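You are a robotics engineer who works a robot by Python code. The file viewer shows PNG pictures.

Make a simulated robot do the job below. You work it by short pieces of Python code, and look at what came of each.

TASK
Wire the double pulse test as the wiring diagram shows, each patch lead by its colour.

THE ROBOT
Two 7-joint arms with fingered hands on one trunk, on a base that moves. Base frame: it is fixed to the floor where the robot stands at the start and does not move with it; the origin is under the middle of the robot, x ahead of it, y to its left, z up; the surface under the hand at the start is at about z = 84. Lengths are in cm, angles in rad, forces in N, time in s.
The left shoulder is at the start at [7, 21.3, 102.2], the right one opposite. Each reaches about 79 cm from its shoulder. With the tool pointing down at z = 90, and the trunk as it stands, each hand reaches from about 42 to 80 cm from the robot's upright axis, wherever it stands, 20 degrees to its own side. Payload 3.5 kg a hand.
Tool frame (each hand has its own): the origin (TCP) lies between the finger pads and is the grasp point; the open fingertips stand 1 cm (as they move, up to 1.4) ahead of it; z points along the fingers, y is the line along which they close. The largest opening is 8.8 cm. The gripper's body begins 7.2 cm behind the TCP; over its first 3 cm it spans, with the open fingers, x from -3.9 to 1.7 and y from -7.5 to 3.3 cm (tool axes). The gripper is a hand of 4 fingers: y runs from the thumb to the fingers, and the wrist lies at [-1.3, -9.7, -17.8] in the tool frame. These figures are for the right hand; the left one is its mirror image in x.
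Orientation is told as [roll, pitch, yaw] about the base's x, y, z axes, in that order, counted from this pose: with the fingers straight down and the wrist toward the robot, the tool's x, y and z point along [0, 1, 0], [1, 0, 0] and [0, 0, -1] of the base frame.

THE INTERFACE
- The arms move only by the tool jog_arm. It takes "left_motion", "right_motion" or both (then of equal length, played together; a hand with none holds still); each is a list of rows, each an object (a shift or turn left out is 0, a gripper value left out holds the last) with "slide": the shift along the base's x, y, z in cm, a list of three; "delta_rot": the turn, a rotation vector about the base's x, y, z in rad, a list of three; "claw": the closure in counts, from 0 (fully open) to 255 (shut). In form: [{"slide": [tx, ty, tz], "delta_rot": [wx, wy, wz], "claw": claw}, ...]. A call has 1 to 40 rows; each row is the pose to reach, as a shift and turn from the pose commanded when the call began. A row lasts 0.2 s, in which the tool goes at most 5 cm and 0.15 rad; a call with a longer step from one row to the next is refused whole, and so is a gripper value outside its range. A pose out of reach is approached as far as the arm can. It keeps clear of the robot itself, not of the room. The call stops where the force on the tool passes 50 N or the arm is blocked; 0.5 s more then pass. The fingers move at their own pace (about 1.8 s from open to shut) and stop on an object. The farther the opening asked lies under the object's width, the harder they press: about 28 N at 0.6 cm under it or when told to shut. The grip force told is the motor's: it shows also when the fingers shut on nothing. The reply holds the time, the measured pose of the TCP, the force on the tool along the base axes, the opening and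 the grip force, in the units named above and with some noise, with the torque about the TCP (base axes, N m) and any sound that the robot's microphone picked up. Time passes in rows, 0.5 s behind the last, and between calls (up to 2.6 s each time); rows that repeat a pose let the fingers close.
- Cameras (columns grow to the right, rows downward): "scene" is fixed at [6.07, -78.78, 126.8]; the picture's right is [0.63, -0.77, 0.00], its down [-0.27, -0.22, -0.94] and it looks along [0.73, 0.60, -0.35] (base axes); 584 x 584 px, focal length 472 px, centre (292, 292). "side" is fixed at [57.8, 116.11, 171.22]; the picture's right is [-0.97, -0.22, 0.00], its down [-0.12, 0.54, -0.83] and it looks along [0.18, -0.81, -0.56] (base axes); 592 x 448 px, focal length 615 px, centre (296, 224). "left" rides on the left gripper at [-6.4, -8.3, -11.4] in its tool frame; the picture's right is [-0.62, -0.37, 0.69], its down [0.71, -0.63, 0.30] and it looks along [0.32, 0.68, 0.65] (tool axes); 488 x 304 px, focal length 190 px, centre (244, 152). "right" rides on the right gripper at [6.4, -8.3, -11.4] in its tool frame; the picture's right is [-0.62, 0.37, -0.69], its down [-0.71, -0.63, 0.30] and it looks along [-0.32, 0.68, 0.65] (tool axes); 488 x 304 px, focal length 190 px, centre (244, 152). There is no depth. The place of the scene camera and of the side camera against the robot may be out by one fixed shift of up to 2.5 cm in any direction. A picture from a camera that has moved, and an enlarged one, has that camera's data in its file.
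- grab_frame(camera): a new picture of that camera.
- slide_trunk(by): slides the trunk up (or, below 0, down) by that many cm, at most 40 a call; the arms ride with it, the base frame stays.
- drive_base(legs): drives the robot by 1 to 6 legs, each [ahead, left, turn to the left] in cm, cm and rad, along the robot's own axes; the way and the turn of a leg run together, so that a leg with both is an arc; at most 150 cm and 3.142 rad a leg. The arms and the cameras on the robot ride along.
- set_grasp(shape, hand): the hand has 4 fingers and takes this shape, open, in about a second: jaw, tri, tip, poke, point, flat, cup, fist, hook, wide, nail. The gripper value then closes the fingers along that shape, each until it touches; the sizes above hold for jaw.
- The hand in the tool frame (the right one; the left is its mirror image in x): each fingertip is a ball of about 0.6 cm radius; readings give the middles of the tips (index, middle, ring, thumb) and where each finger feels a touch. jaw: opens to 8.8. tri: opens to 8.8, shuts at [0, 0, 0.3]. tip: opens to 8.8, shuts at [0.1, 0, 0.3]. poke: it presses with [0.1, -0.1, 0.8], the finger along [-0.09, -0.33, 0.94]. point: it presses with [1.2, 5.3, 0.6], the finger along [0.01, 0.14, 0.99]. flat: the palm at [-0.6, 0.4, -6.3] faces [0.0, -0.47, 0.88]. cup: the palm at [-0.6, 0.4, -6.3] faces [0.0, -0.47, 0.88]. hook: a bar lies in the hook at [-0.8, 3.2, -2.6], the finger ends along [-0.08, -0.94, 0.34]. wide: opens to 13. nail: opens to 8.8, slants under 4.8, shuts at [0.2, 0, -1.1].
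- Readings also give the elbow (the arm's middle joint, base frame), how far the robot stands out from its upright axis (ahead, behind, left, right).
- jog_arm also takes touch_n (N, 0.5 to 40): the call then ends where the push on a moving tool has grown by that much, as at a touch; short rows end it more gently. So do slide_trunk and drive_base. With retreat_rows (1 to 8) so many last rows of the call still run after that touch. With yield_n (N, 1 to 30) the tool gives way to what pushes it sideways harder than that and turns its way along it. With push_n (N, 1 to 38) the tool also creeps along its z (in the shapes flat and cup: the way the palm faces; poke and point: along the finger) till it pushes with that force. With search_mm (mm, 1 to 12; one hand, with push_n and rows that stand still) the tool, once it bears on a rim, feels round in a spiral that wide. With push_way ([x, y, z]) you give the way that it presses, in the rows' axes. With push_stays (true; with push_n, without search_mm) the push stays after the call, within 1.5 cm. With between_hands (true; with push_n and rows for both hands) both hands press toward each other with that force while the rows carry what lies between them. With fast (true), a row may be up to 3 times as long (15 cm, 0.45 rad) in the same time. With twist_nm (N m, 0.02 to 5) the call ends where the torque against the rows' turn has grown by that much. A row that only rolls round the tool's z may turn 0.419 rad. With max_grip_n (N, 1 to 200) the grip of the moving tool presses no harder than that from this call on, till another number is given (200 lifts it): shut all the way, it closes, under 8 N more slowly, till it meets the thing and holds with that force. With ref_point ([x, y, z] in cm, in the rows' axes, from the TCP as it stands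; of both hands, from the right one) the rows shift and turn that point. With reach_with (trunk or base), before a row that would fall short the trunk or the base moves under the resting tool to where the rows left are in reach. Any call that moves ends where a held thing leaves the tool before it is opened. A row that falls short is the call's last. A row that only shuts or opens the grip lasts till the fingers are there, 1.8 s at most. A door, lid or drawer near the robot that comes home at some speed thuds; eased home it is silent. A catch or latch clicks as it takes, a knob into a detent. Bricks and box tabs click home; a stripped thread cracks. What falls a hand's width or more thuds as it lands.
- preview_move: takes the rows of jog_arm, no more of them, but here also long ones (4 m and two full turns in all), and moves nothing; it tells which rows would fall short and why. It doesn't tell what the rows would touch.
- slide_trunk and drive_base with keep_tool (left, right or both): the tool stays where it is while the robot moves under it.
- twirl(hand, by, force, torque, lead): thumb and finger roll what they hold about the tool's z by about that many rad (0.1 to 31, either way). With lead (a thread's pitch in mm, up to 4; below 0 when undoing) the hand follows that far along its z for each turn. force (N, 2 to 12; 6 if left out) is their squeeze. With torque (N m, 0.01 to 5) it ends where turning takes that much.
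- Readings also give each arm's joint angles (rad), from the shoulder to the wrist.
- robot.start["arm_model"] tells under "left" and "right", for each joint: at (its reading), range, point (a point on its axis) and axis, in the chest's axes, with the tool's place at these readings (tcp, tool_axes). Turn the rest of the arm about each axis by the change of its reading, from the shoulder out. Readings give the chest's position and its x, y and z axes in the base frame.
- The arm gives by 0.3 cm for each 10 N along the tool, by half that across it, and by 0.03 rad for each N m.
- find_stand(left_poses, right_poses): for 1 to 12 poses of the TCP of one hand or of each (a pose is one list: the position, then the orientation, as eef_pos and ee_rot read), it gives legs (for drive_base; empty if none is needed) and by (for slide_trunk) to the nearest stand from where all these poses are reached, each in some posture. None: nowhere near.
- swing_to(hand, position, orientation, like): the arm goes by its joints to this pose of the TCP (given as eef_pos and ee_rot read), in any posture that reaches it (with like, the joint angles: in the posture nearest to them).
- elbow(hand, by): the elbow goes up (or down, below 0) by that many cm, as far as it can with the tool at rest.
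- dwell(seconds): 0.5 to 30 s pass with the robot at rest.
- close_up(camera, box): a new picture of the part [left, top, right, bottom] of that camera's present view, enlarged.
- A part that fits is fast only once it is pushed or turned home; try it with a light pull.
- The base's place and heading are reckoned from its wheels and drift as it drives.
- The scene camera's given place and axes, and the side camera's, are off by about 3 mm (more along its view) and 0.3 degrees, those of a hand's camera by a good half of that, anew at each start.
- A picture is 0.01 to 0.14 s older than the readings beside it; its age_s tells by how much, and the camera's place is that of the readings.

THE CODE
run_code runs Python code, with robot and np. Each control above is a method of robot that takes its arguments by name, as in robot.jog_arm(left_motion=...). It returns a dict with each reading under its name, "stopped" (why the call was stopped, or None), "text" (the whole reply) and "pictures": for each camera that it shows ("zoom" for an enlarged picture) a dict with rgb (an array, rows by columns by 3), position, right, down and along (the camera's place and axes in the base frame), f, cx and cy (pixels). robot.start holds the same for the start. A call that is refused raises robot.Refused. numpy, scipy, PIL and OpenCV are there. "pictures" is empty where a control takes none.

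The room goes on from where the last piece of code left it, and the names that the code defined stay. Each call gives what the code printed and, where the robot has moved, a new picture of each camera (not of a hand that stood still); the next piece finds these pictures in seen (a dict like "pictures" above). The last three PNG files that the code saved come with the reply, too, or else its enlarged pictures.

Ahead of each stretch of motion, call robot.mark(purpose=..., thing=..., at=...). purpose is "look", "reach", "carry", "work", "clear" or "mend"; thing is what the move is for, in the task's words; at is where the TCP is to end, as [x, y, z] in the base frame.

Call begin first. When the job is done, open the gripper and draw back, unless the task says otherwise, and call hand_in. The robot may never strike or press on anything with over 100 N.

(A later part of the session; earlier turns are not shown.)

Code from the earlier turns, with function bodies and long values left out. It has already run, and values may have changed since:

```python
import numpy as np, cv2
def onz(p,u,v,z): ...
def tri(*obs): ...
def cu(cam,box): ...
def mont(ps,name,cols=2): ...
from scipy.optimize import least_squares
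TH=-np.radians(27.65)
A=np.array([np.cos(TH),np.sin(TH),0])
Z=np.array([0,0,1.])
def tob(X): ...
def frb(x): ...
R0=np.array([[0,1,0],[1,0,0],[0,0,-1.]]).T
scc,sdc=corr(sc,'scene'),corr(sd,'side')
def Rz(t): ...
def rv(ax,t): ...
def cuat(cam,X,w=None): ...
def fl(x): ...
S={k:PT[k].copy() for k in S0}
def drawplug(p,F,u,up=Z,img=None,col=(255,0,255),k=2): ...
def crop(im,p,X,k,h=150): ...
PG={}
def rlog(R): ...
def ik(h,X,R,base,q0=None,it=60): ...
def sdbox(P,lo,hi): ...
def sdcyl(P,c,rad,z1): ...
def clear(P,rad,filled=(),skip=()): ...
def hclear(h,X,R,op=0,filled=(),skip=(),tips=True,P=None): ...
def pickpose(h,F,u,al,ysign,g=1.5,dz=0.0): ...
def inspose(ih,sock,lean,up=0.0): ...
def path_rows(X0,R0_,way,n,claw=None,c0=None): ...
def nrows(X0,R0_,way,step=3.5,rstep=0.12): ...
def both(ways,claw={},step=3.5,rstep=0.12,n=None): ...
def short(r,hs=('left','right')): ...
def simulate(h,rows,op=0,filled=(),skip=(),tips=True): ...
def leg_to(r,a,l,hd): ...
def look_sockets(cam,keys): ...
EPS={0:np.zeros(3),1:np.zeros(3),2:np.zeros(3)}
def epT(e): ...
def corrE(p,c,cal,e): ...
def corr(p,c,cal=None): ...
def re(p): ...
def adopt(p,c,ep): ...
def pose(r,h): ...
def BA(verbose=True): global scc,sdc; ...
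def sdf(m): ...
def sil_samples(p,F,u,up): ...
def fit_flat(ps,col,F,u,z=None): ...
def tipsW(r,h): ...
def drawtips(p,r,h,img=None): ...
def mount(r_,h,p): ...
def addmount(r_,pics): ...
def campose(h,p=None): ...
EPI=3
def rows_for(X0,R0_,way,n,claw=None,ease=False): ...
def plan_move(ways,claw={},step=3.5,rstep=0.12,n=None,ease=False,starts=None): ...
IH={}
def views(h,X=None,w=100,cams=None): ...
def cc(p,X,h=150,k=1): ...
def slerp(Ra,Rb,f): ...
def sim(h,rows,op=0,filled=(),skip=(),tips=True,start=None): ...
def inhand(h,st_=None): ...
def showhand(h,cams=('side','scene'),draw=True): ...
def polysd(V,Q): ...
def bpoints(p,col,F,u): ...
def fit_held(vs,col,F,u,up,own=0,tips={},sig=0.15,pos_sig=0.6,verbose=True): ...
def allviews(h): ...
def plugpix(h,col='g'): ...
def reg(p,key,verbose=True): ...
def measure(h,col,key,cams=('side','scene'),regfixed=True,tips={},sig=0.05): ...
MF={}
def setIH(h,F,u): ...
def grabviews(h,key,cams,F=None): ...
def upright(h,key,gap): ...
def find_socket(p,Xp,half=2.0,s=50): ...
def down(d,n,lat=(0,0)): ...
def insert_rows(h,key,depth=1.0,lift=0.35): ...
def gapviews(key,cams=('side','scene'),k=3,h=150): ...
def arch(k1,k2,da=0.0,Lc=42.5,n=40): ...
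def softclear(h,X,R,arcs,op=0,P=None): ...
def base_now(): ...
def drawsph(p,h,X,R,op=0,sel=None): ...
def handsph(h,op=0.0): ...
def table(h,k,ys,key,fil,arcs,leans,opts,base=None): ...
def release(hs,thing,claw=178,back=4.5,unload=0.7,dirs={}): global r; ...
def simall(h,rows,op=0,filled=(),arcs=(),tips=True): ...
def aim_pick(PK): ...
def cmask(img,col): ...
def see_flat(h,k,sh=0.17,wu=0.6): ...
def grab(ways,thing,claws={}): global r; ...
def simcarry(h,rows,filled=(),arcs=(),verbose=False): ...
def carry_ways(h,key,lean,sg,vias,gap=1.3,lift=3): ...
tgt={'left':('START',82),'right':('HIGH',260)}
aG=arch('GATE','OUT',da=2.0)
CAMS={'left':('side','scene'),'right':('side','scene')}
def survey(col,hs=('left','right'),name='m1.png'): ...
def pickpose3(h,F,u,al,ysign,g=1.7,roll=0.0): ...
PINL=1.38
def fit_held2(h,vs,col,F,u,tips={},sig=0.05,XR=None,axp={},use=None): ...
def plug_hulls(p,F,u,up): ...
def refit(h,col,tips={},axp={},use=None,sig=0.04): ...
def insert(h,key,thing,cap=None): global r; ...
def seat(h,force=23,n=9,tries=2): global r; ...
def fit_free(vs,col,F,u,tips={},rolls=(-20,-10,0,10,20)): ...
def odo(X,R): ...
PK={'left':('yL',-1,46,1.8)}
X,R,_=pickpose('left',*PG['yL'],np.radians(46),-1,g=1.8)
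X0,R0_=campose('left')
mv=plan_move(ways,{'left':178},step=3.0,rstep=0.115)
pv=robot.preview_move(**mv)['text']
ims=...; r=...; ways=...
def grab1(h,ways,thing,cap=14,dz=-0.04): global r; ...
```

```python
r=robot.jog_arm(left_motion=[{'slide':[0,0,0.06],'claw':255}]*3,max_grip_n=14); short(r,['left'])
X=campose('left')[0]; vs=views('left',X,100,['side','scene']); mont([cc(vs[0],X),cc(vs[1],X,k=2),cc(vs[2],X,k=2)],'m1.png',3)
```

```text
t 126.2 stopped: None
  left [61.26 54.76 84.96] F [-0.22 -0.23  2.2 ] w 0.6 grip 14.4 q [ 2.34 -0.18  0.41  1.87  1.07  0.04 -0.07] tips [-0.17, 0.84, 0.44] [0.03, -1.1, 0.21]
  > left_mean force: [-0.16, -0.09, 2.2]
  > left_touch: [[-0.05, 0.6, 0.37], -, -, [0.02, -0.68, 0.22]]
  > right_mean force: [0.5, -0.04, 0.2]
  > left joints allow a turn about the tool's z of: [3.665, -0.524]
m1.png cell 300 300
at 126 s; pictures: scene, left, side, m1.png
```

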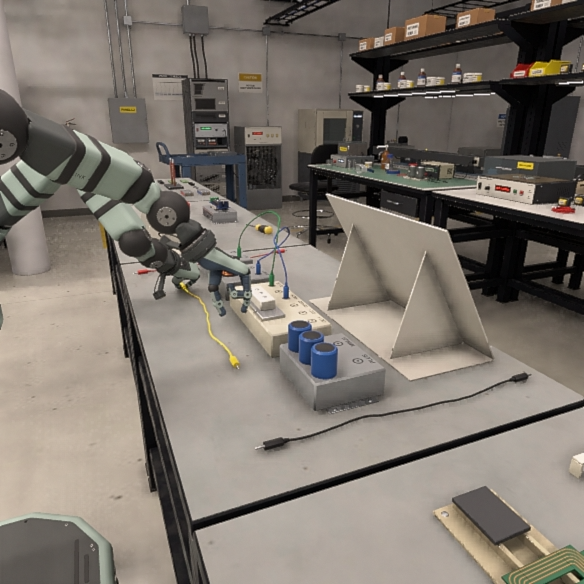

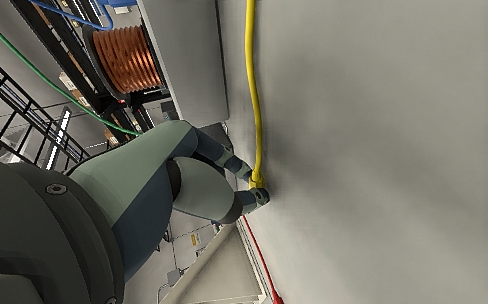

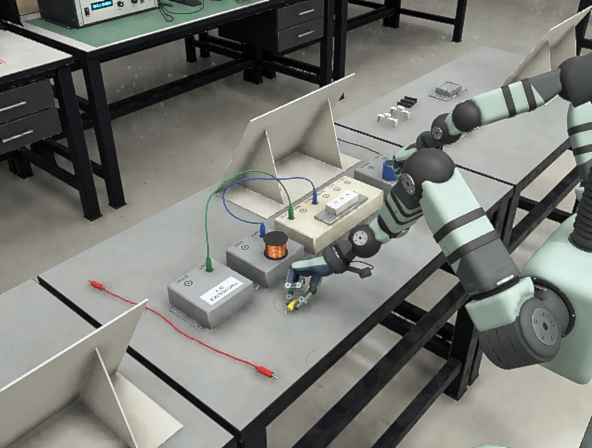

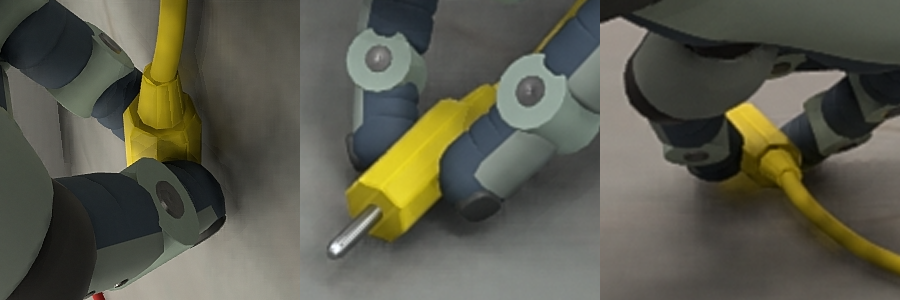

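```python
aB=np.array([[79,25.8,93],[78.8,26.5,96],[78,29,99],[78,33,100],[79,37,100],[82,41,100],[86,46,99.5],[88,50,98],[87,51.5,95.5],[83,48.5,93.7],[79,45,92.8]])
aB=np.vstack([np.linspace(aB[i],aB[i+1],4) for i in range(len(aB)-1)])
tgt['left']=('END',120)
h='left'; X0,R0_=campose(h); X1,R1=inspose(IH[h],S['END'],120,up=PINL+1.2); print(tob(X1))
ways={h:[(X0+frb([0,0.3,2.0]),R0_),(frb([59.5,62,93.5]),slerp(R0_,R1,0.45)),(X1+frb([-9,4.5,3.6]),slerp(R0_,R1,0.92)),(X1+frb([-3,1.5,1.6]),R1),(X1,R1)]}
mv=plan_move(ways,{'left':255},step=2.4,rstep=0.10,ease=1)
simcarry(h,mv[h+'_motion'],('GATE','OUT','START'),[aG,aB],True); pv=robot.preview_move(**mv)['text']; print(len(mv['left_motion']),pv.split('\n')[0])
if 'every row' in pv:
    robot.mark(purpose='carry',thing='yellow patch lead',at=fl(X1))
    r=robot.jog_arm(max_grip_n=13,**mv); short(r,['left'])
```

```text
[78.85 51.23 93.62]
2.2ta/2.0ta/14.9 3.1ta/2.8ta/15.6 4.0ta/3.5ta/16.3 5.0ta/4.3ta/16.0 5.9ta/5.0ta/15.9 6.9ta/5.7ta/16.0 7.9ta/6.4ta/16.3 8.5bo/7.0ta/16.1 7.6bo/7.3ta/14.8 6.9bo/6.7bo/13.6 6.4bo/5.6bo/12.4 6.3bo/4.7bo/11.2 6.6bo/4.3bo/10.1 6.8co/4.6bo/9.1 5.9co/4.9bo/8.1 4.4co/3.8co/6.6 3.1co/2.7co/5.2 2.4co/2.4co/3.9 2.2co/2.3bo/2.9 2.5co/1.7bo/2.3 2.6co/1.1bo/2.1
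21 every row is in reach
t 131.4 stopped: None
  left [79.38 51.22 93.6 ] F [ 0.71  0.37 -1.3 ] w 0.66 grip 6.2 q [ 2.23  0.54  0.6   1.39  0.29 -0.03  0.24] tips [-0.17, 0.84, 0.44] [-0.02, -1.25, 0.17]
  > left_touch: [[-0.04, 0.51, 0.33], -, -, [0.02, -0.68, 0.35]]
  > left joints allow a turn about the tool's z of: [1.571, -1.222]
at 131 s; pictures: scene, left, side
```

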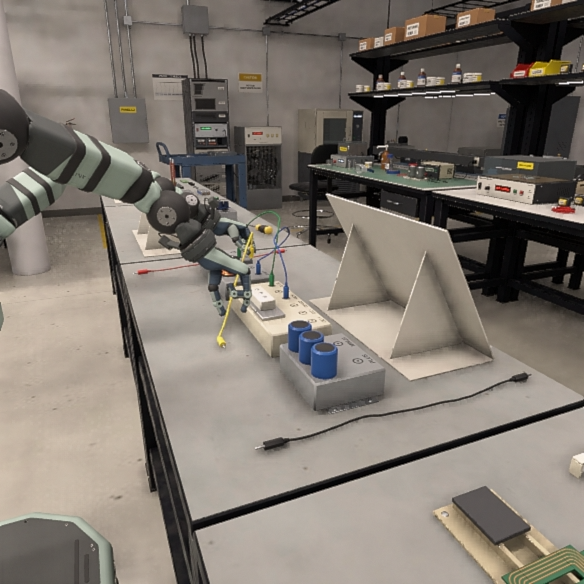

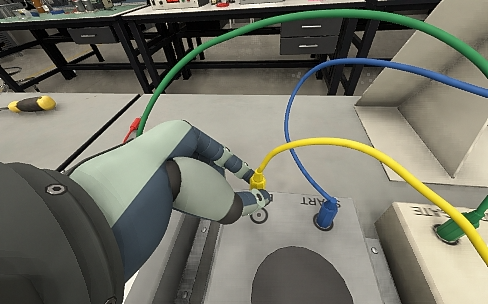

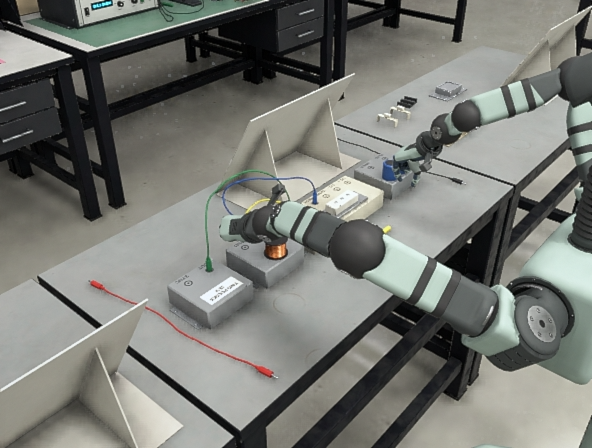

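```python
CAMS['left']=('right','scene'); survey('y',('left',))
```

```text
left END match 0.61 cam shift [ 0.07 -0.15]
left tip-socket [0.23 0.24 1.37] tilt [-0.27  4.31] off [ 0.01  0.01 -0.   -0.   -0.   -0.  ] in hand [1.12 0.08 1.44] [0.74 0.04 0.67]
m1.png cell 300 300
at 131 s; pictures: m1.png
```

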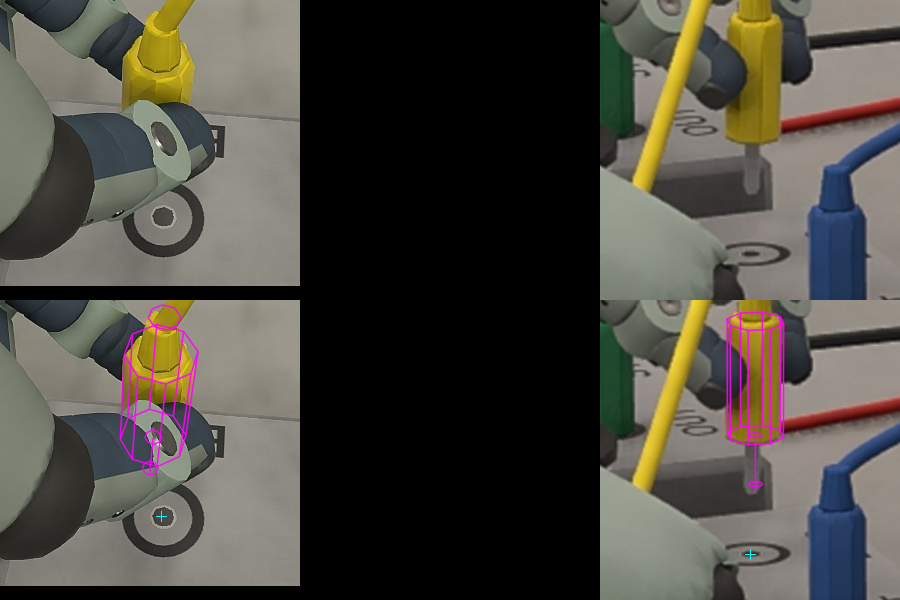

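```python
a,b=refit('left','y',{2:(152,195)},{0:[(162,25),(160,58),(157,102)]},use=[2]); mont(b,'m2.png',3)
F,u=MF['left']
if np.linalg.norm((F+u*PINL-S['END'])[:2])<0.5 and abs(u[2])>0.995:
    d=insert('left','END','yellow plug into END')
    if d>0.55: print(seat('left'))
    mont(gapviews('END')+[cc(cuat('left',S['END']+Z*2,90),S['END']+Z*2)],'m1.png',3)
```

```text
left tip-socket [0.13 0.12 1.37] tilt [-1.86  2.63] off [-0.01 -0.    0.   -0.   -0.    0.  ] in hand [ 1.09 -0.02  1.47] [ 0.73 -0.    0.68]
m2.png cell 300 300
t 134.6 stopped: stopped in row 13 (left hand): the force on the tool changed by as much as was asked; the commanded pose now lies on the row's line, as far along as the tool got
  left [79.16 51.07 91.75] F [ 0.   -0.22  0.7 ] w 0.61 grip 12.7 q [2.18 0.59 0.6  1.43 0.21 0.05 0.23] tips [-0.17, 0.84, 0.44] [0.03, -1.11, 0.19]
  > left_touch: [[-0.08, 0.55, 0.3], -, -, [-0.01, -0.74, 0.22]]
  > left joints allow a turn about the tool's z of: [1.396, -1.396]
  > stopped in row 13 (left hand): the force on the tool changed by as much as was asked; the commanded pose now lies on the row's line, as far along as the tool got
depth by hand 0.46
m1.png cell 300 300
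at 135 s; pictures: scene, left, side, m2.png, m1.png
```

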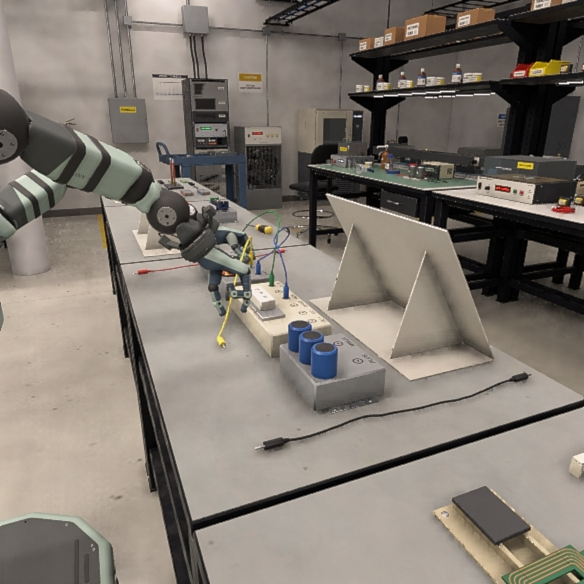

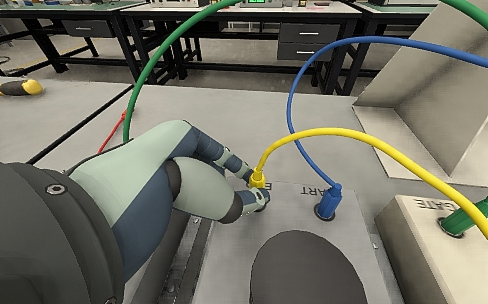

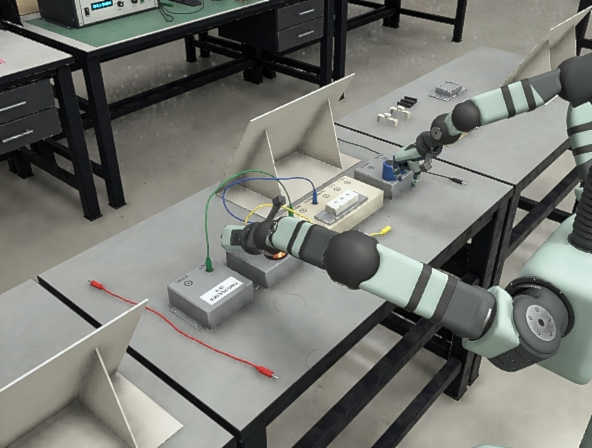

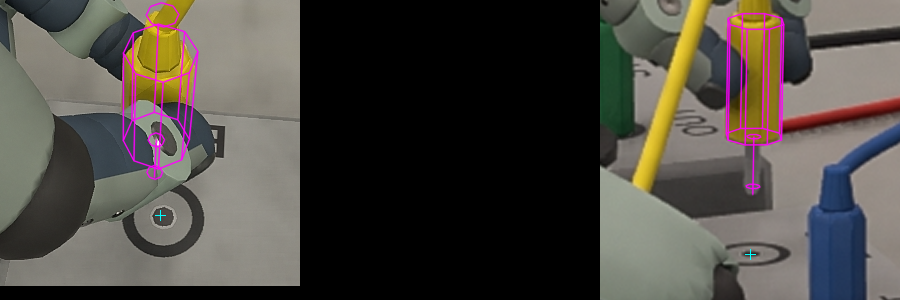

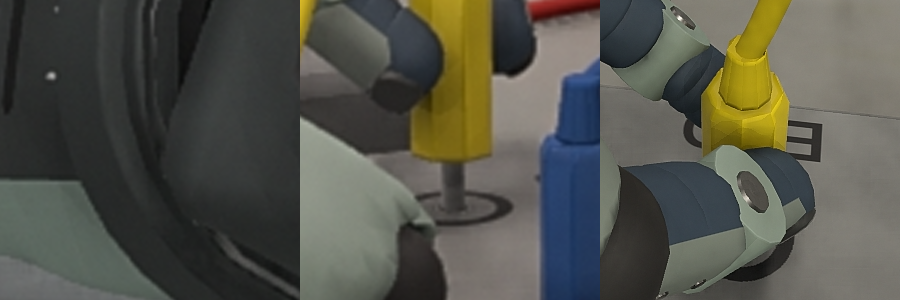

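```python
ok=seat('left'); print(ok)
if ok:
    X,R=campose('left'); release(['left'],'yellow patch lead',back=5.0,dirs={'left':-R[:,2]+Z*0.4-A*0.15})
    Xy,e=tri((scc,221,342),(sdc,387,229)); print(tob(Xy),e)
    vb=[cuat('right',Xy),cuat('scene',Xy),cuat('side',Xy)]; mont(vb,'m1.png',3); mont(gapviews('END'),'m2.png',2)
```

```text
t 136.7 stopped: None
  left [79.12 51.13 90.43] F [-4.4   1.08 19.8 ] w 0.5 grip 28.1 q [2.14 0.59 0.6  1.42 0.16 0.09 0.22] tips [-0.17, 0.84, 0.44] [-0.34, -1.02, 0.15]
  > left_mean force: [-1.54, 1.44, 13.19]
  > left_touch: [[-0.07, 0.45, 0.36], -, -, [-0.28, -0.55, 0.24]]
  > right_mean force: [0.03, 0.21, 0.07]
  > left joints allow a turn about the tool's z of: [1.396, -1.396]
  > heard: snap
sank 1.26 z 90.51
True
t 139.2 stopped: None
  left [77.08 53.65 93.38] F [ 0.05 -0.31 -1.1 ] w 2.68 grip 0.0 q [2.28 0.67 0.56 1.52 0.23 0.03 0.2 ] tips [-0.02, 1.89, 0.28] [-0.05, -2.03, 0.32]
  > left joints allow a turn about the tool's z of: [1.745, -1.396]
[61.57 18.24 84.84] [0.01, 0.01]
m1.png cell 592 584
m2.png cell 300 300
at 139 s; pictures: scene, left, side, m1.png, m2.png
```

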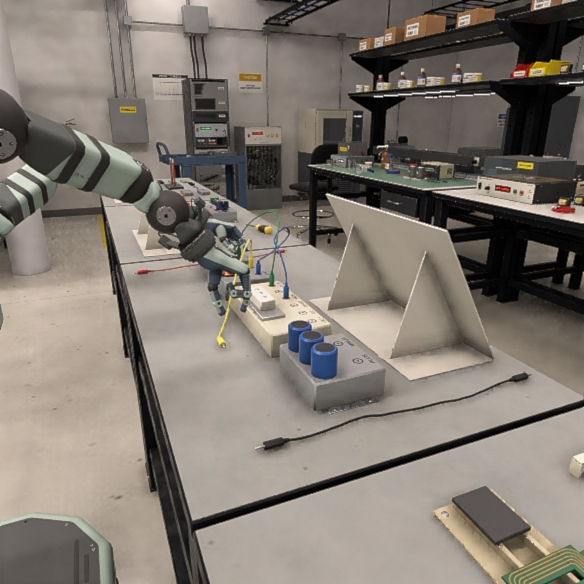

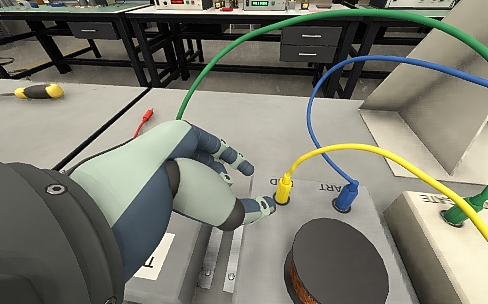

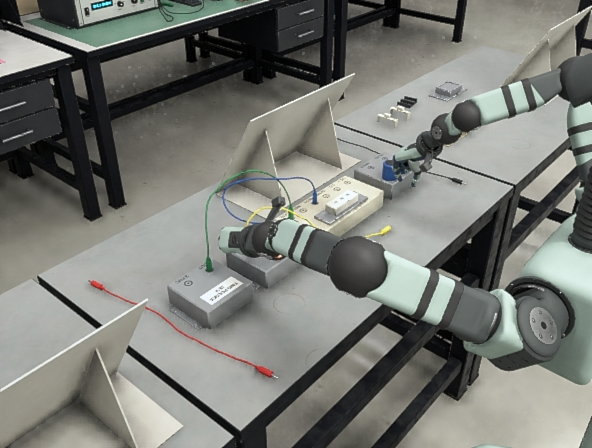

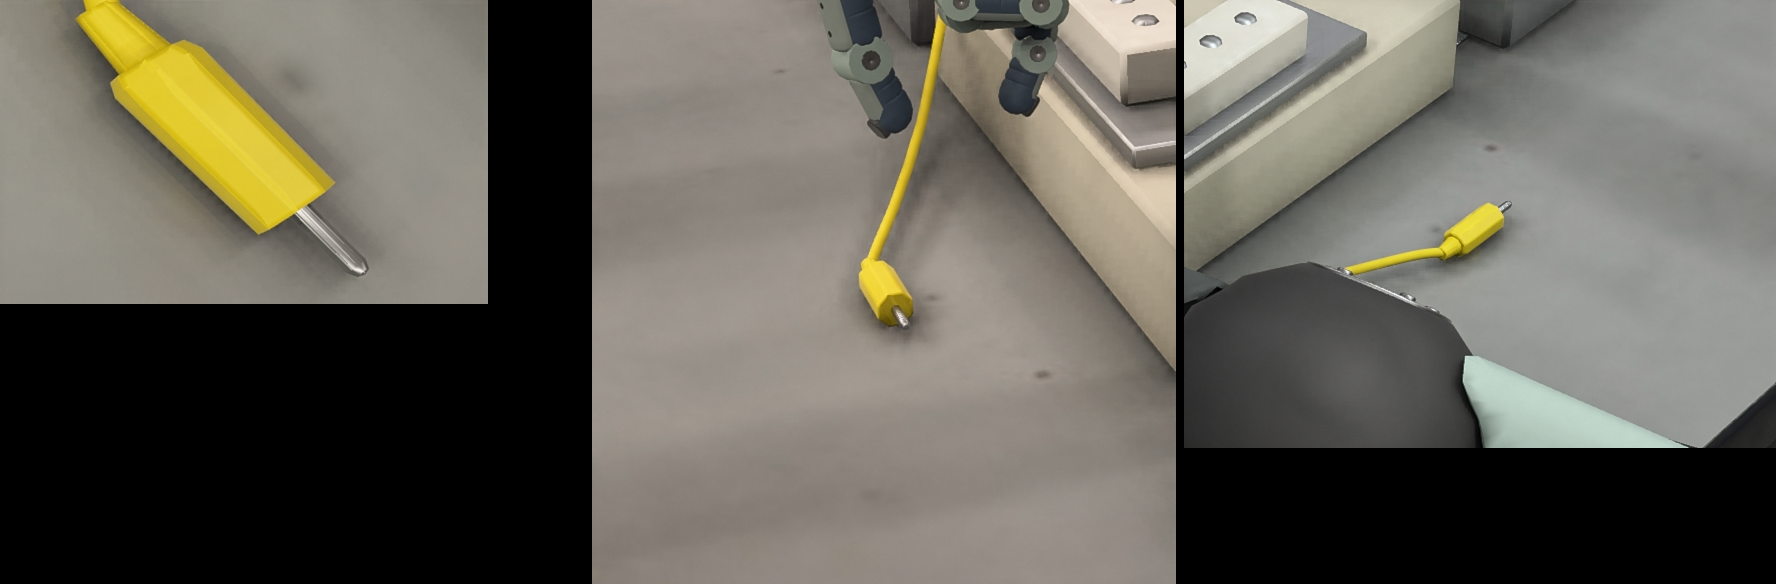

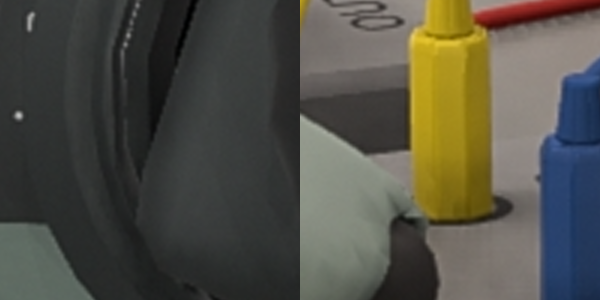

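```python
u0=frb([-0.1,-1,0]); F,u,e=fit_flat([vb[0],vb[1],vb[2]],'y',onz(vb[0],297,210,84.66),u0/np.linalg.norm(u0)); print(tob(F),tob(u),e); PG['yR']=(F,u)
F2,u2,rl,ims=fit_free([vb[0],vb[1],vb[2]],'y',F,u,rolls=(-15,0,15)); mont(ims,'m1.png',6)
ps=[cuat('side',PG['rN'][0])]; Fr,ur,e=fit_flat(ps,'r',*PG['rN']); print('rN',tob(Fr),tob(ur),e); PG['rN']=(Fr,ur)
jobs={}
X,R,ih=pickpose('right',*PG['yR'],np.radians(51),1,1.9); jobs['yR']=('right',X,R); print(hclear('right',X,R,0.7,tips=False))
for ln in(196,202): jobs['MID%d'%ln]=('right',*inspose(ih,S['MID'],ln,-0.5)); print(ln,hclear('right',*inspose(ih,S['MID'],ln,-0.5),0,('HIGH','GATE'),tips=False))
for ald in(38,44): X,R,ih=pickpose('left',*PG['rN'],np.radians(ald),-1,1.8); jobs['rN%d'%ald]=('left',X,R)
print(list(jobs))
for base in[(a,l,hd,102) for a in(12,15) for l in(36,39,42,45) for hd in(0,)]+[(15,42,-0.15,102),(15,45,-0.15,102),(15,36,0.15,102)]:
    o=[]
    for k,(h,X,R) in jobs.items(): q,e,m,P=ik(h,X,R,base,it=50); o.append(f"{m-e:.2f}/{q[1]:.2f}")
    print(base,o)
```

```text
[61.58 17.15 84.66] [-0.01 -1.    0.  ] 0.5396195536495132
free plug [61.59 17.14 84.62] [-0.02 -1.    0.01] roll 2 off [-0.    0.    0.06 -0.07 -0.07  0.  ] cost 0.038
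m1.png cell 300 300
rN [51.27 72.57 84.66] [-0.99 -0.12  0.  ] 0.3054417192003456
(0.6271689974619352, 'table')
196 (0.4521324273708611, 'mod')
202 (0.3756710681244073, 'HIGH')
['yR', 'MID196', 'MID202', 'rN38', 'rN44']
(12, 36, 0, 102) ['0.06/-0.34', '0.10/-0.30', '0.20/-0.20', '0.24/-0.16', '0.18/-0.22']
(12, 39, 0, 102) ['0.12/-0.28', '0.19/-0.21', '0.25/-0.15', '0.21/-0.19', '0.13/-0.27']
(12, 42, 0, 102) ['0.19/-0.22', '0.25/-0.15', '0.28/-0.12', '0.16/-0.24', '0.07/-0.34']
(12, 45, 0, 102) ['0.25/-0.16', '0.28/-0.12', '0.30/-0.10', '0.10/-0.30', '-0.14/-0.40']
(15, 36, 0, 102) ['0.04/-0.36', '0.13/-0.28', '0.21/-0.19', '0.28/-0.13', '0.24/-0.16']
(15, 39, 0, 102) ['0.10/-0.30', '0.21/-0.20', '0.26/-0.14', '0.26/-0.14', '0.21/-0.20']
(15, 42, 0, 102) ['0.16/-0.24', '0.26/-0.14', '0.28/-0.12', '0.23/-0.17', '0.15/-0.25']
(15, 45, 0, 102) ['0.22/-0.18', '0.28/-0.12', '0.30/-0.10', '0.18/-0.22', '0.09/-0.31']
(15, 42, -0.15, 102) ['0.09/-0.31', '0.15/-0.25', '0.22/-0.18', '0.30/-0.10', '0.28/-0.12']
(15, 45, -0.15, 102) ['0.16/-0.25', '0.23/-0.18', '0.26/-0.14', '0.29/-0.11', '0.26/-0.14']
(15, 36, 0.15, 102) ['0.12/-0.28', '0.26/-0.15', '0.28/-0.12', '0.13/-0.27', '0.05/-0.35']
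at 139 s; pictures: m1.png
```

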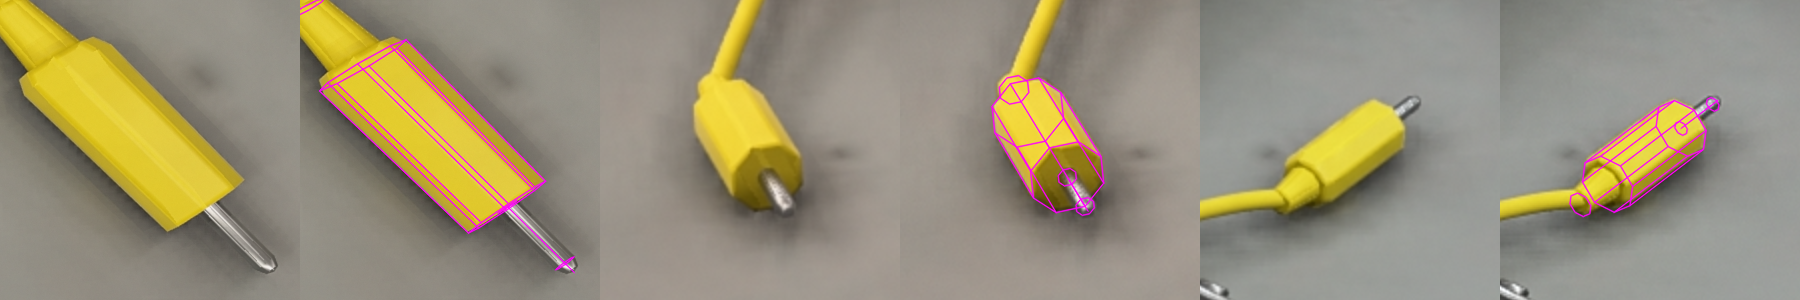

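```python
S2=(14.5,41,0); b0=base_now(); dB=frb([S2[0]-b0[0],S2[1]-b0[1],0])
Xr_,Rr2,_=pickpose('left',*PG['rN'],np.radians(42),-1,1.8); X0,R0_=campose('left'); Rn_=Rz(TH+0.6)@R0
Xy,Ry,_=pickpose('right',*PG['yR'],np.radians(51),1,1.9)
ways={'left':[(X0+frb([-5,2.5,3]),slerp(R0_,Rn_,0.1)),(frb([56,80,97])-dB,Rn_)],'right':[(Xy+Z*5.5-dB,Ry)]}
mv=plan_move(ways,{'left':178,'right':178},step=3.0,rstep=0.115)
print(len(mv['left_motion']),[simall(h,mv[h+'_motion'],0.8,('GATE','OUT','START','END'),[aG]) for h in ways]); pv=robot.preview_move(**mv)['text']; print(pv.split('\n')[0])
def leg_to(a,l,hd):
    b=base_now(); d=(Rz(b[2]).T@np.array([a-b[0],l-b[1],0]))[:2]; w=hd-b[2]
    V=np.eye(2) if abs(w)<1e-4 else np.array([[np.sin(w),-(1-np.cos(w))],[1-np.cos(w),np.sin(w)]])/w
    return fl(np.linalg.solve(V,d))+[float(w)]
def new_epoch():
    global EPI
    EPS[EPI+1]=EPS[EPI].copy(); EPI+=1
if 'every row' in pv:
    robot.mark(purpose='reach',thing='yellow patch lead',at=fl(Xy))
    r=robot.jog_arm(**mv); short(r)
    if r['stopped'] is None:
        lg=leg_to(*S2); lg[2]=0.0; r=robot.drive_base(legs=[lg]); new_epoch(); short(r); print(base_now())
```

```text
11 [(3.0, 'coil', 3.8), (5.5, 'table', 26.6)]
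every row is in reach
t 141.8 stopped: None
  left [51.2  69.76 97.16] F [ 0.18 -0.13  0.2 ] w 2.8 grip 0.1 q [ 2.97  1.01  0.6   2.11  1.46 -0.03 -0.17] tips [-0.01, 1.88, 0.32] [-0.05, -2.03, 0.32]
  right [56.12  9.07 90.3 ] F [1.07 0.33 0.1 ] w 2.43 grip 0.1 q [ 2.56 -0.23  0.57  2.09  1.15 -0.04 -0.04] tips [0.05, 1.9, 0.4] [0.04, -2.05, 0.34]
  > left joints allow a turn about the tool's z of: [0.0, -3.84]
  > right joints allow a turn about the tool's z of: [0.0, -2.269]
t 143.6 stopped: None
  left [56.85 79.72 97.1 ] F [-0.04 -0.36  0.3 ] w 2.8 grip 0.1 q [ 2.97  1.01  0.59  2.11  1.46 -0.03 -0.17] tips [-0.01, 1.88, 0.32] [-0.05, -2.03, 0.32]
  right [61.78 19.08 90.47] F [ 0.81 -0.03 -0.5 ] w 2.43 grip 0.0 q [ 2.56 -0.23  0.56  2.09  1.15 -0.04 -0.04] tips [0.05, 1.9, 0.4] [0.04, -2.05, 0.34]
(np.float64(14.607863713397517), np.float64(40.89986818720574), np.float64(-0.0020853532153973786), np.float64(102.25))
at 144 s; pictures: scene, right, left, side
```

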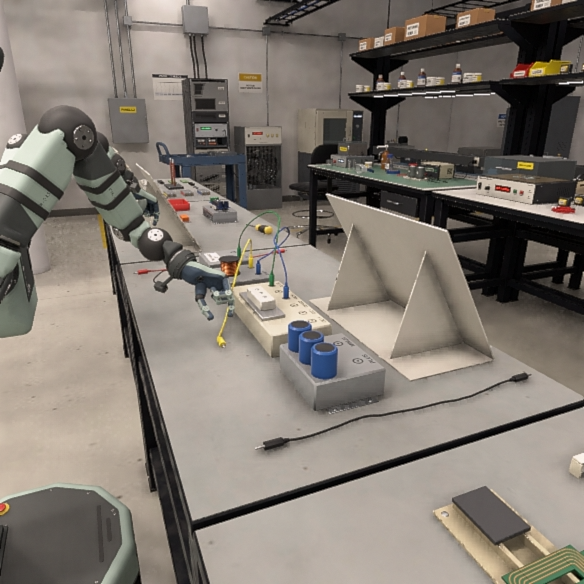

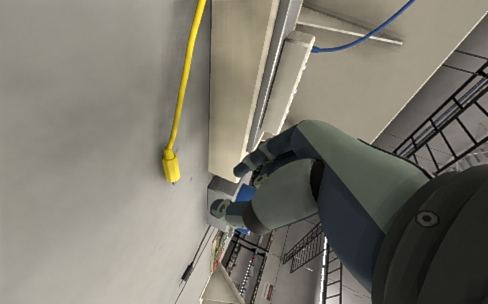

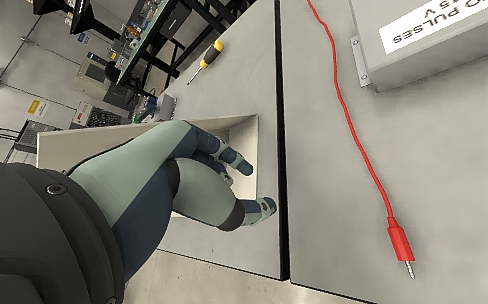

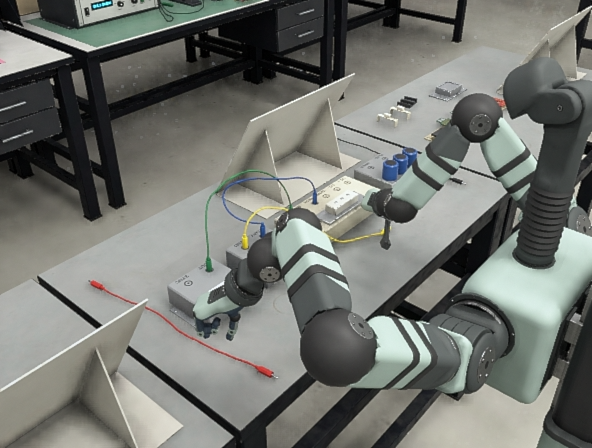

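```python
def relocate(pairs,sig=0.15):
    def res(x):
        R,t=epT(x); return np.concatenate([((R@a+t)-b)[:2]/sig for a,b in pairs]+[x/[0.4,0.4,0.006]])
    x=least_squares(res,np.zeros(3)).x; EPS[EPI]=EPS[EPI]+x; print('drift step',tob([x[0],x[1],0])[:2],np.degrees(x[2]).round(2))
prs=[]
for h,k in(('right','yR'),('left','rN')):
    p=cuat(h,PG[k][0]-PG[k][1]); F,u,e=fit_flat([p],k[0],*PG[k]); print(k,tob(F-PG[k][0]),e); prs.append((F,PG[k][0]))
relocate(prs)
PK={'right':('yR',1,51,1.85)}; ways,ims=aim_pick(PK); mont(ims,'m2.png',1)
def grab1(h,ways,thing,cap=14,dz=0.02):
    global r
    w={h:[ways[h][0],(ways[h][1][0]+Z*dz,ways[h][1][1])]}
    rows=plan_move(w,step=0.9,ease=1)[h+'_motion']; rows+=[dict(rows[-1]),dict(rows[-1],claw=255),dict(rows[-1],claw=255)]
    pv=robot.preview_move(**{h+'_motion':rows})['text']
    if 'every row' not in pv: print(pv); return
    robot.mark(purpose='reach',thing=thing,at=fl(w[h][-1][0]))
    r=robot.jog_arm(max_grip_n=cap,**{h+'_motion':rows}); short(r,[h])
    X=campose(h)[0]; print(tob(X)); vs=views(h,X,100,['side','scene']); mont([cc(vs[0],X),cc(vs[1],X,k=2),cc(vs[2],X,k=2)],'m1.png',3)
grab1('right',ways,'yellow patch lead',cap=10)
```

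```text
yR [-0.12  0.32  0.  ] 0.550808011802365
rN [-0.23  0.14  0.  ] 0.8230944097279074
drift step [ 0.14 -0.25] -0.08
yR seen [61.58 17.24 84.66] -> [61.6  17.18 84.63] [-0. -1.  0.] fit 0.59 was [61.58 17.15 84.66]
right [61.89 19.1  90.29] -> [61.64 19.24 84.9 ] [-0.01 -0.11  0.32]
m2.png cell 488 304
t 147.7 stopped: None
  right [61.53 19.06 84.95] F [-0.43  1.47 -0.5 ] w 0.75 grip 10.0 q [ 2.38 -0.25  0.56  2.08  1.22  0.07  0.07] tips [0.09, 0.85, 0.25] [0.0, -1.02, 0.19]
  > left_mean force: [0.02, -0.03, 0.01]
  > right_mean force: [0.12, 0.05, 0.12]
  > right_touch: [[0.15, 0.68, 0.3], -, -, [0.01, -0.53, 0.2]]
  > right joints allow a turn about the tool's z of: [0.0, -2.443]
[61.65 19.01 84.92]
m1.png cell 300 300
at 148 s; pictures: scene, right, side, m2.png, m1.png
```

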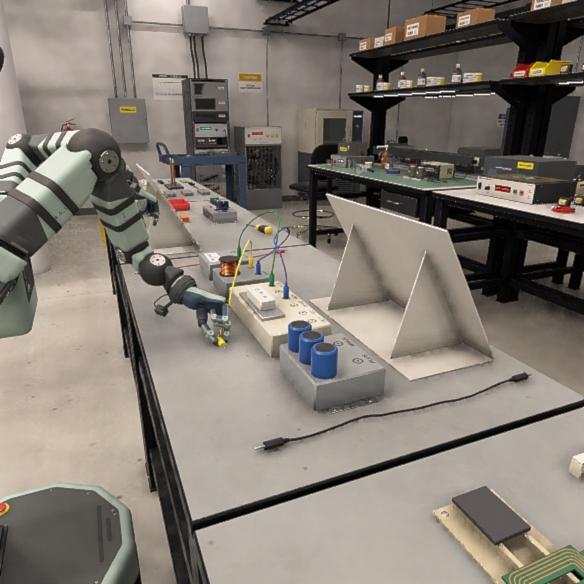

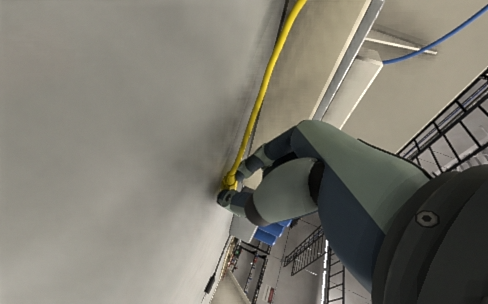

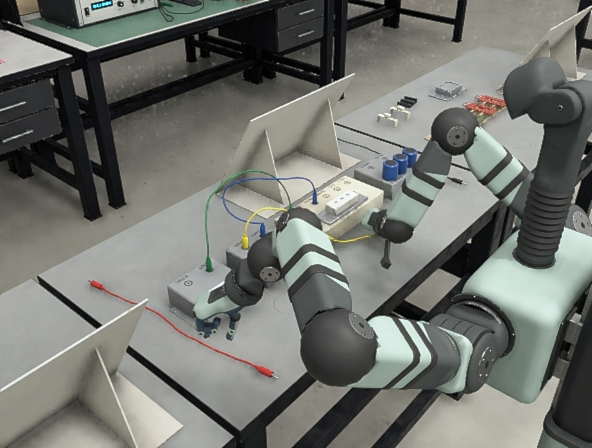

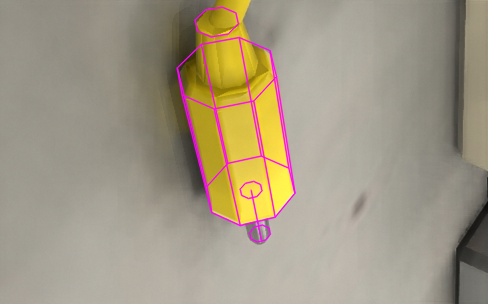

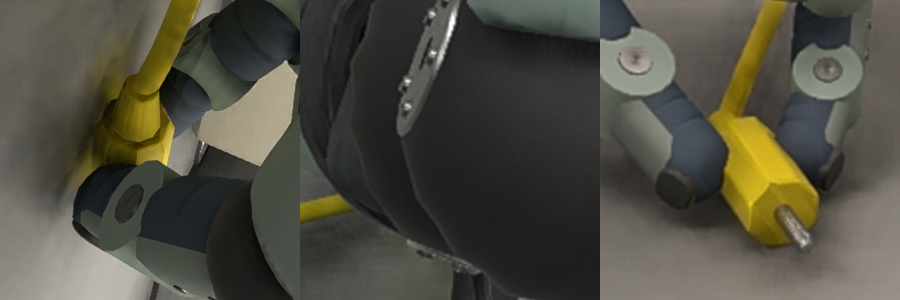

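```python
tgt['right']=('MID',198)
h='right'; X0,R0_=campose(h); X1,R1=inspose(IH[h],S['MID'],198,up=PINL+1.1); print(tob(X1))
ways={h:[(X0+frb([0,0.3,2.2]),R0_),(frb([63,24,94]),slerp(R0_,R1,0.5)),(X1+frb([-9,0,3.8]),slerp(R0_,R1,0.97)),(X1+frb([-3,0,1.6]),R1),(X1,R1)]}
mv=plan_move(ways,{'right':255},step=2.4,rstep=0.10,ease=1)
simcarry(h,mv[h+'_motion'],('GATE','HIGH'),[aG,aB],True); pv=robot.preview_move(**mv)['text']; print(len(mv['right_motion']),pv.split('\n')[0])
if 'every row' in pv:
    robot.mark(purpose='carry',thing='yellow patch lead',at=fl(X1))
    r=robot.jog_arm(max_grip_n=9,**mv); short(r,['right'])
```

```text
[78.65 30.24 93.59]
2.4ta/2.2ta/13.7 3.1ta/2.8ta/13.4 3.8ta/3.5ta/13.2 4.5bo/4.1ta/12.9 5.0bo/4.7ta/12.8 5.2mo/5.3ta/12.7 5.5bo/5.8ta/12.8 5.8bo/6.2bo/13.0 6.2mo/6.4bo/13.2 6.0mo/6.3bo/13.0 5.4mo/5.8bo/12.3 4.9mo/5.1mo/11.7 4.5mo/4.4mo/11.0 4.3mo/3.8mo/10.4 4.2mo/3.3mo/9.7 4.2mo/2.7mo/8.9 4.3mo/2.3mo/8.2 4.6mo/2.4mo/7.5 4.4mo/2.3mo/6.3 3.7mo/2.0mo/4.6 3.2mo/2.1mo/3.1 3.1mo/2.3bo/1.9 2.4HI/1.6bo/0.8 1.8HI/1.0bo/0.1
24 every row is in reach
t 153.0 stopped: None
  right [78.75 30.25 93.64] F [-0.05  0.09  0.2 ] w 0.76 grip 9.0 q [ 2.33 -0.12  0.65  1.43  1.09 -0.07  1.32] tips [0.09, 0.85, 0.25] [0.08, -1.09, 0.19]
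  > right_touch: [[0.08, 0.64, 0.3], -, -, [0.03, -0.57, 0.3]]
  > right joints allow a turn about the tool's z of: [2.793, -5.236]
at 153 s; pictures: scene, right, side
```

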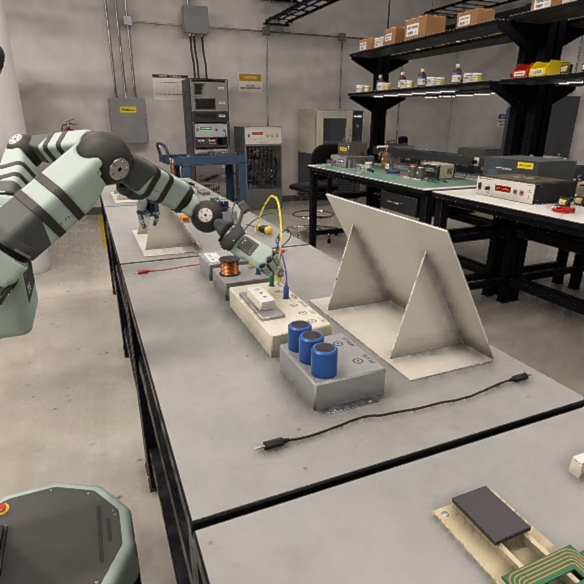

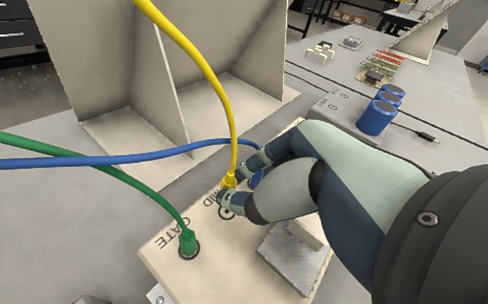

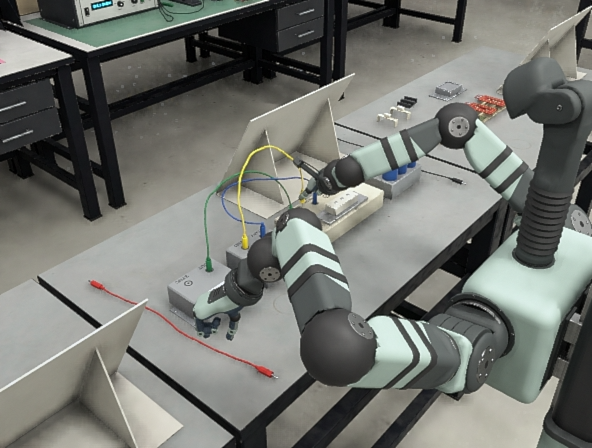

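```python
survey('y',('right',))
```

```text
right MID match 0.56 cam shift [0.12 0.1 ]
right tip-socket [0.19 0.22 1.11] tilt [0.47 0.79] off [-0.02  0.03  0.01  0.    0.01 -0.01] in hand [-1.03  0.    1.83] [-0.62 -0.01  0.79]
m1.png cell 300 300
at 154 s; pictures: m1.png
```

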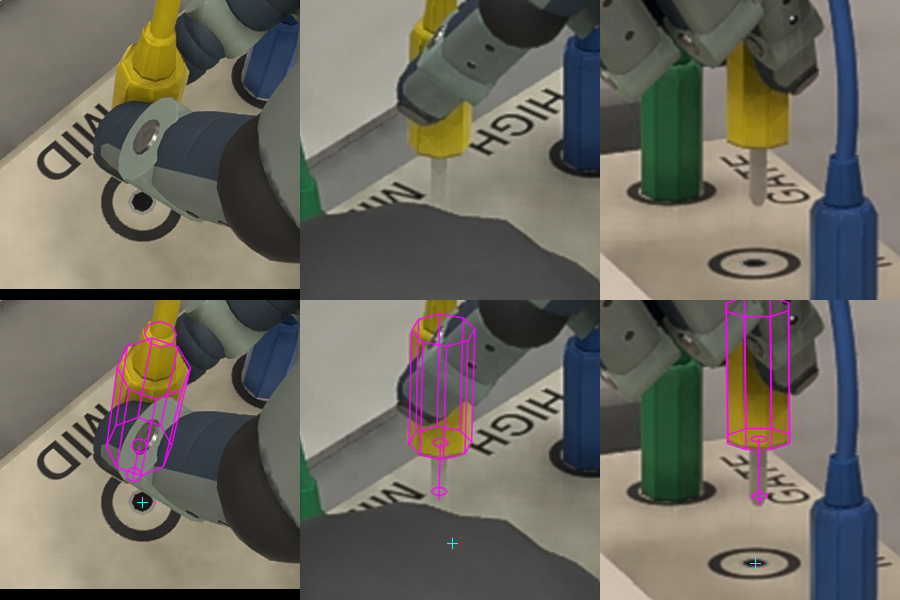

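```python
a,b=refit('right','y',{2:(158,207)})
d=insert('right','MID','yellow plug into MID')
if d>0.42: print(seat('right',n=8))
mont(gapviews('MID')+[cc(cuat('right',S['MID']+Z*2,90),S['MID']+Z*2),cc(cuat('scene',S['MID']),S['MID']-A*3+Z*2,150,1)],'m1.png',4)
```

```text
right tip-socket [0.17 0.2  1.09] tilt [0.05 0.68] off [-0.02  0.03  0.   -0.    0.   -0.  ] in hand [-1.05  0.01  1.83] [-0.63 -0.01  0.78]
t 156.4 stopped: stopped in row 11 (right hand): the force on the tool changed by as much as was asked; the commanded pose now lies on the row's line, as far along as the tool got
  right [78.49 30.08 91.93] F [-0.81  0.03  0.2 ] w 0.62 grip 9.4 q [ 2.3  -0.13  0.65  1.46  1.09 -0.03  1.36] tips [0.1, 0.92, 0.36] [-0.06, -0.99, 0.22]
  > right_touch: [[0.07, 0.63, 0.36], -, -, [0.0, -0.59, 0.28]]
  > right joints allow a turn about the tool's z of: [2.618, -3.491]
  > stopped in row 11 (right hand): the force on the tool changed by as much as was asked; the commanded pose now lies on the row's line, as far along as the tool got
depth by hand 0.67
t 158.3 stopped: None
  right [78.63 30.03 90.81] F [-0.89  1.91 22.6 ] w 0.49 grip 27.5 q [ 2.27 -0.13  0.63  1.46  1.09  0.02  1.39] tips [0.27, 0.81, 0.33] [0.11, -0.87, 0.16]
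  > left_mean force: [-0.22, -0.07, -0.03]
  > right_mean force: [-0.23, 0.99, 12.88]
  > right_touch: [[0.16, 0.65, 0.33], -, -, [0.27, -0.63, 0.18]]
  > right joints allow a turn about the tool's z of: [2.618, -5.061]
  > heard: snap
sank 1.1 z 90.76
True
m1.png cell 300 300
at 158 s; pictures: scene, right, side, m1.png
```

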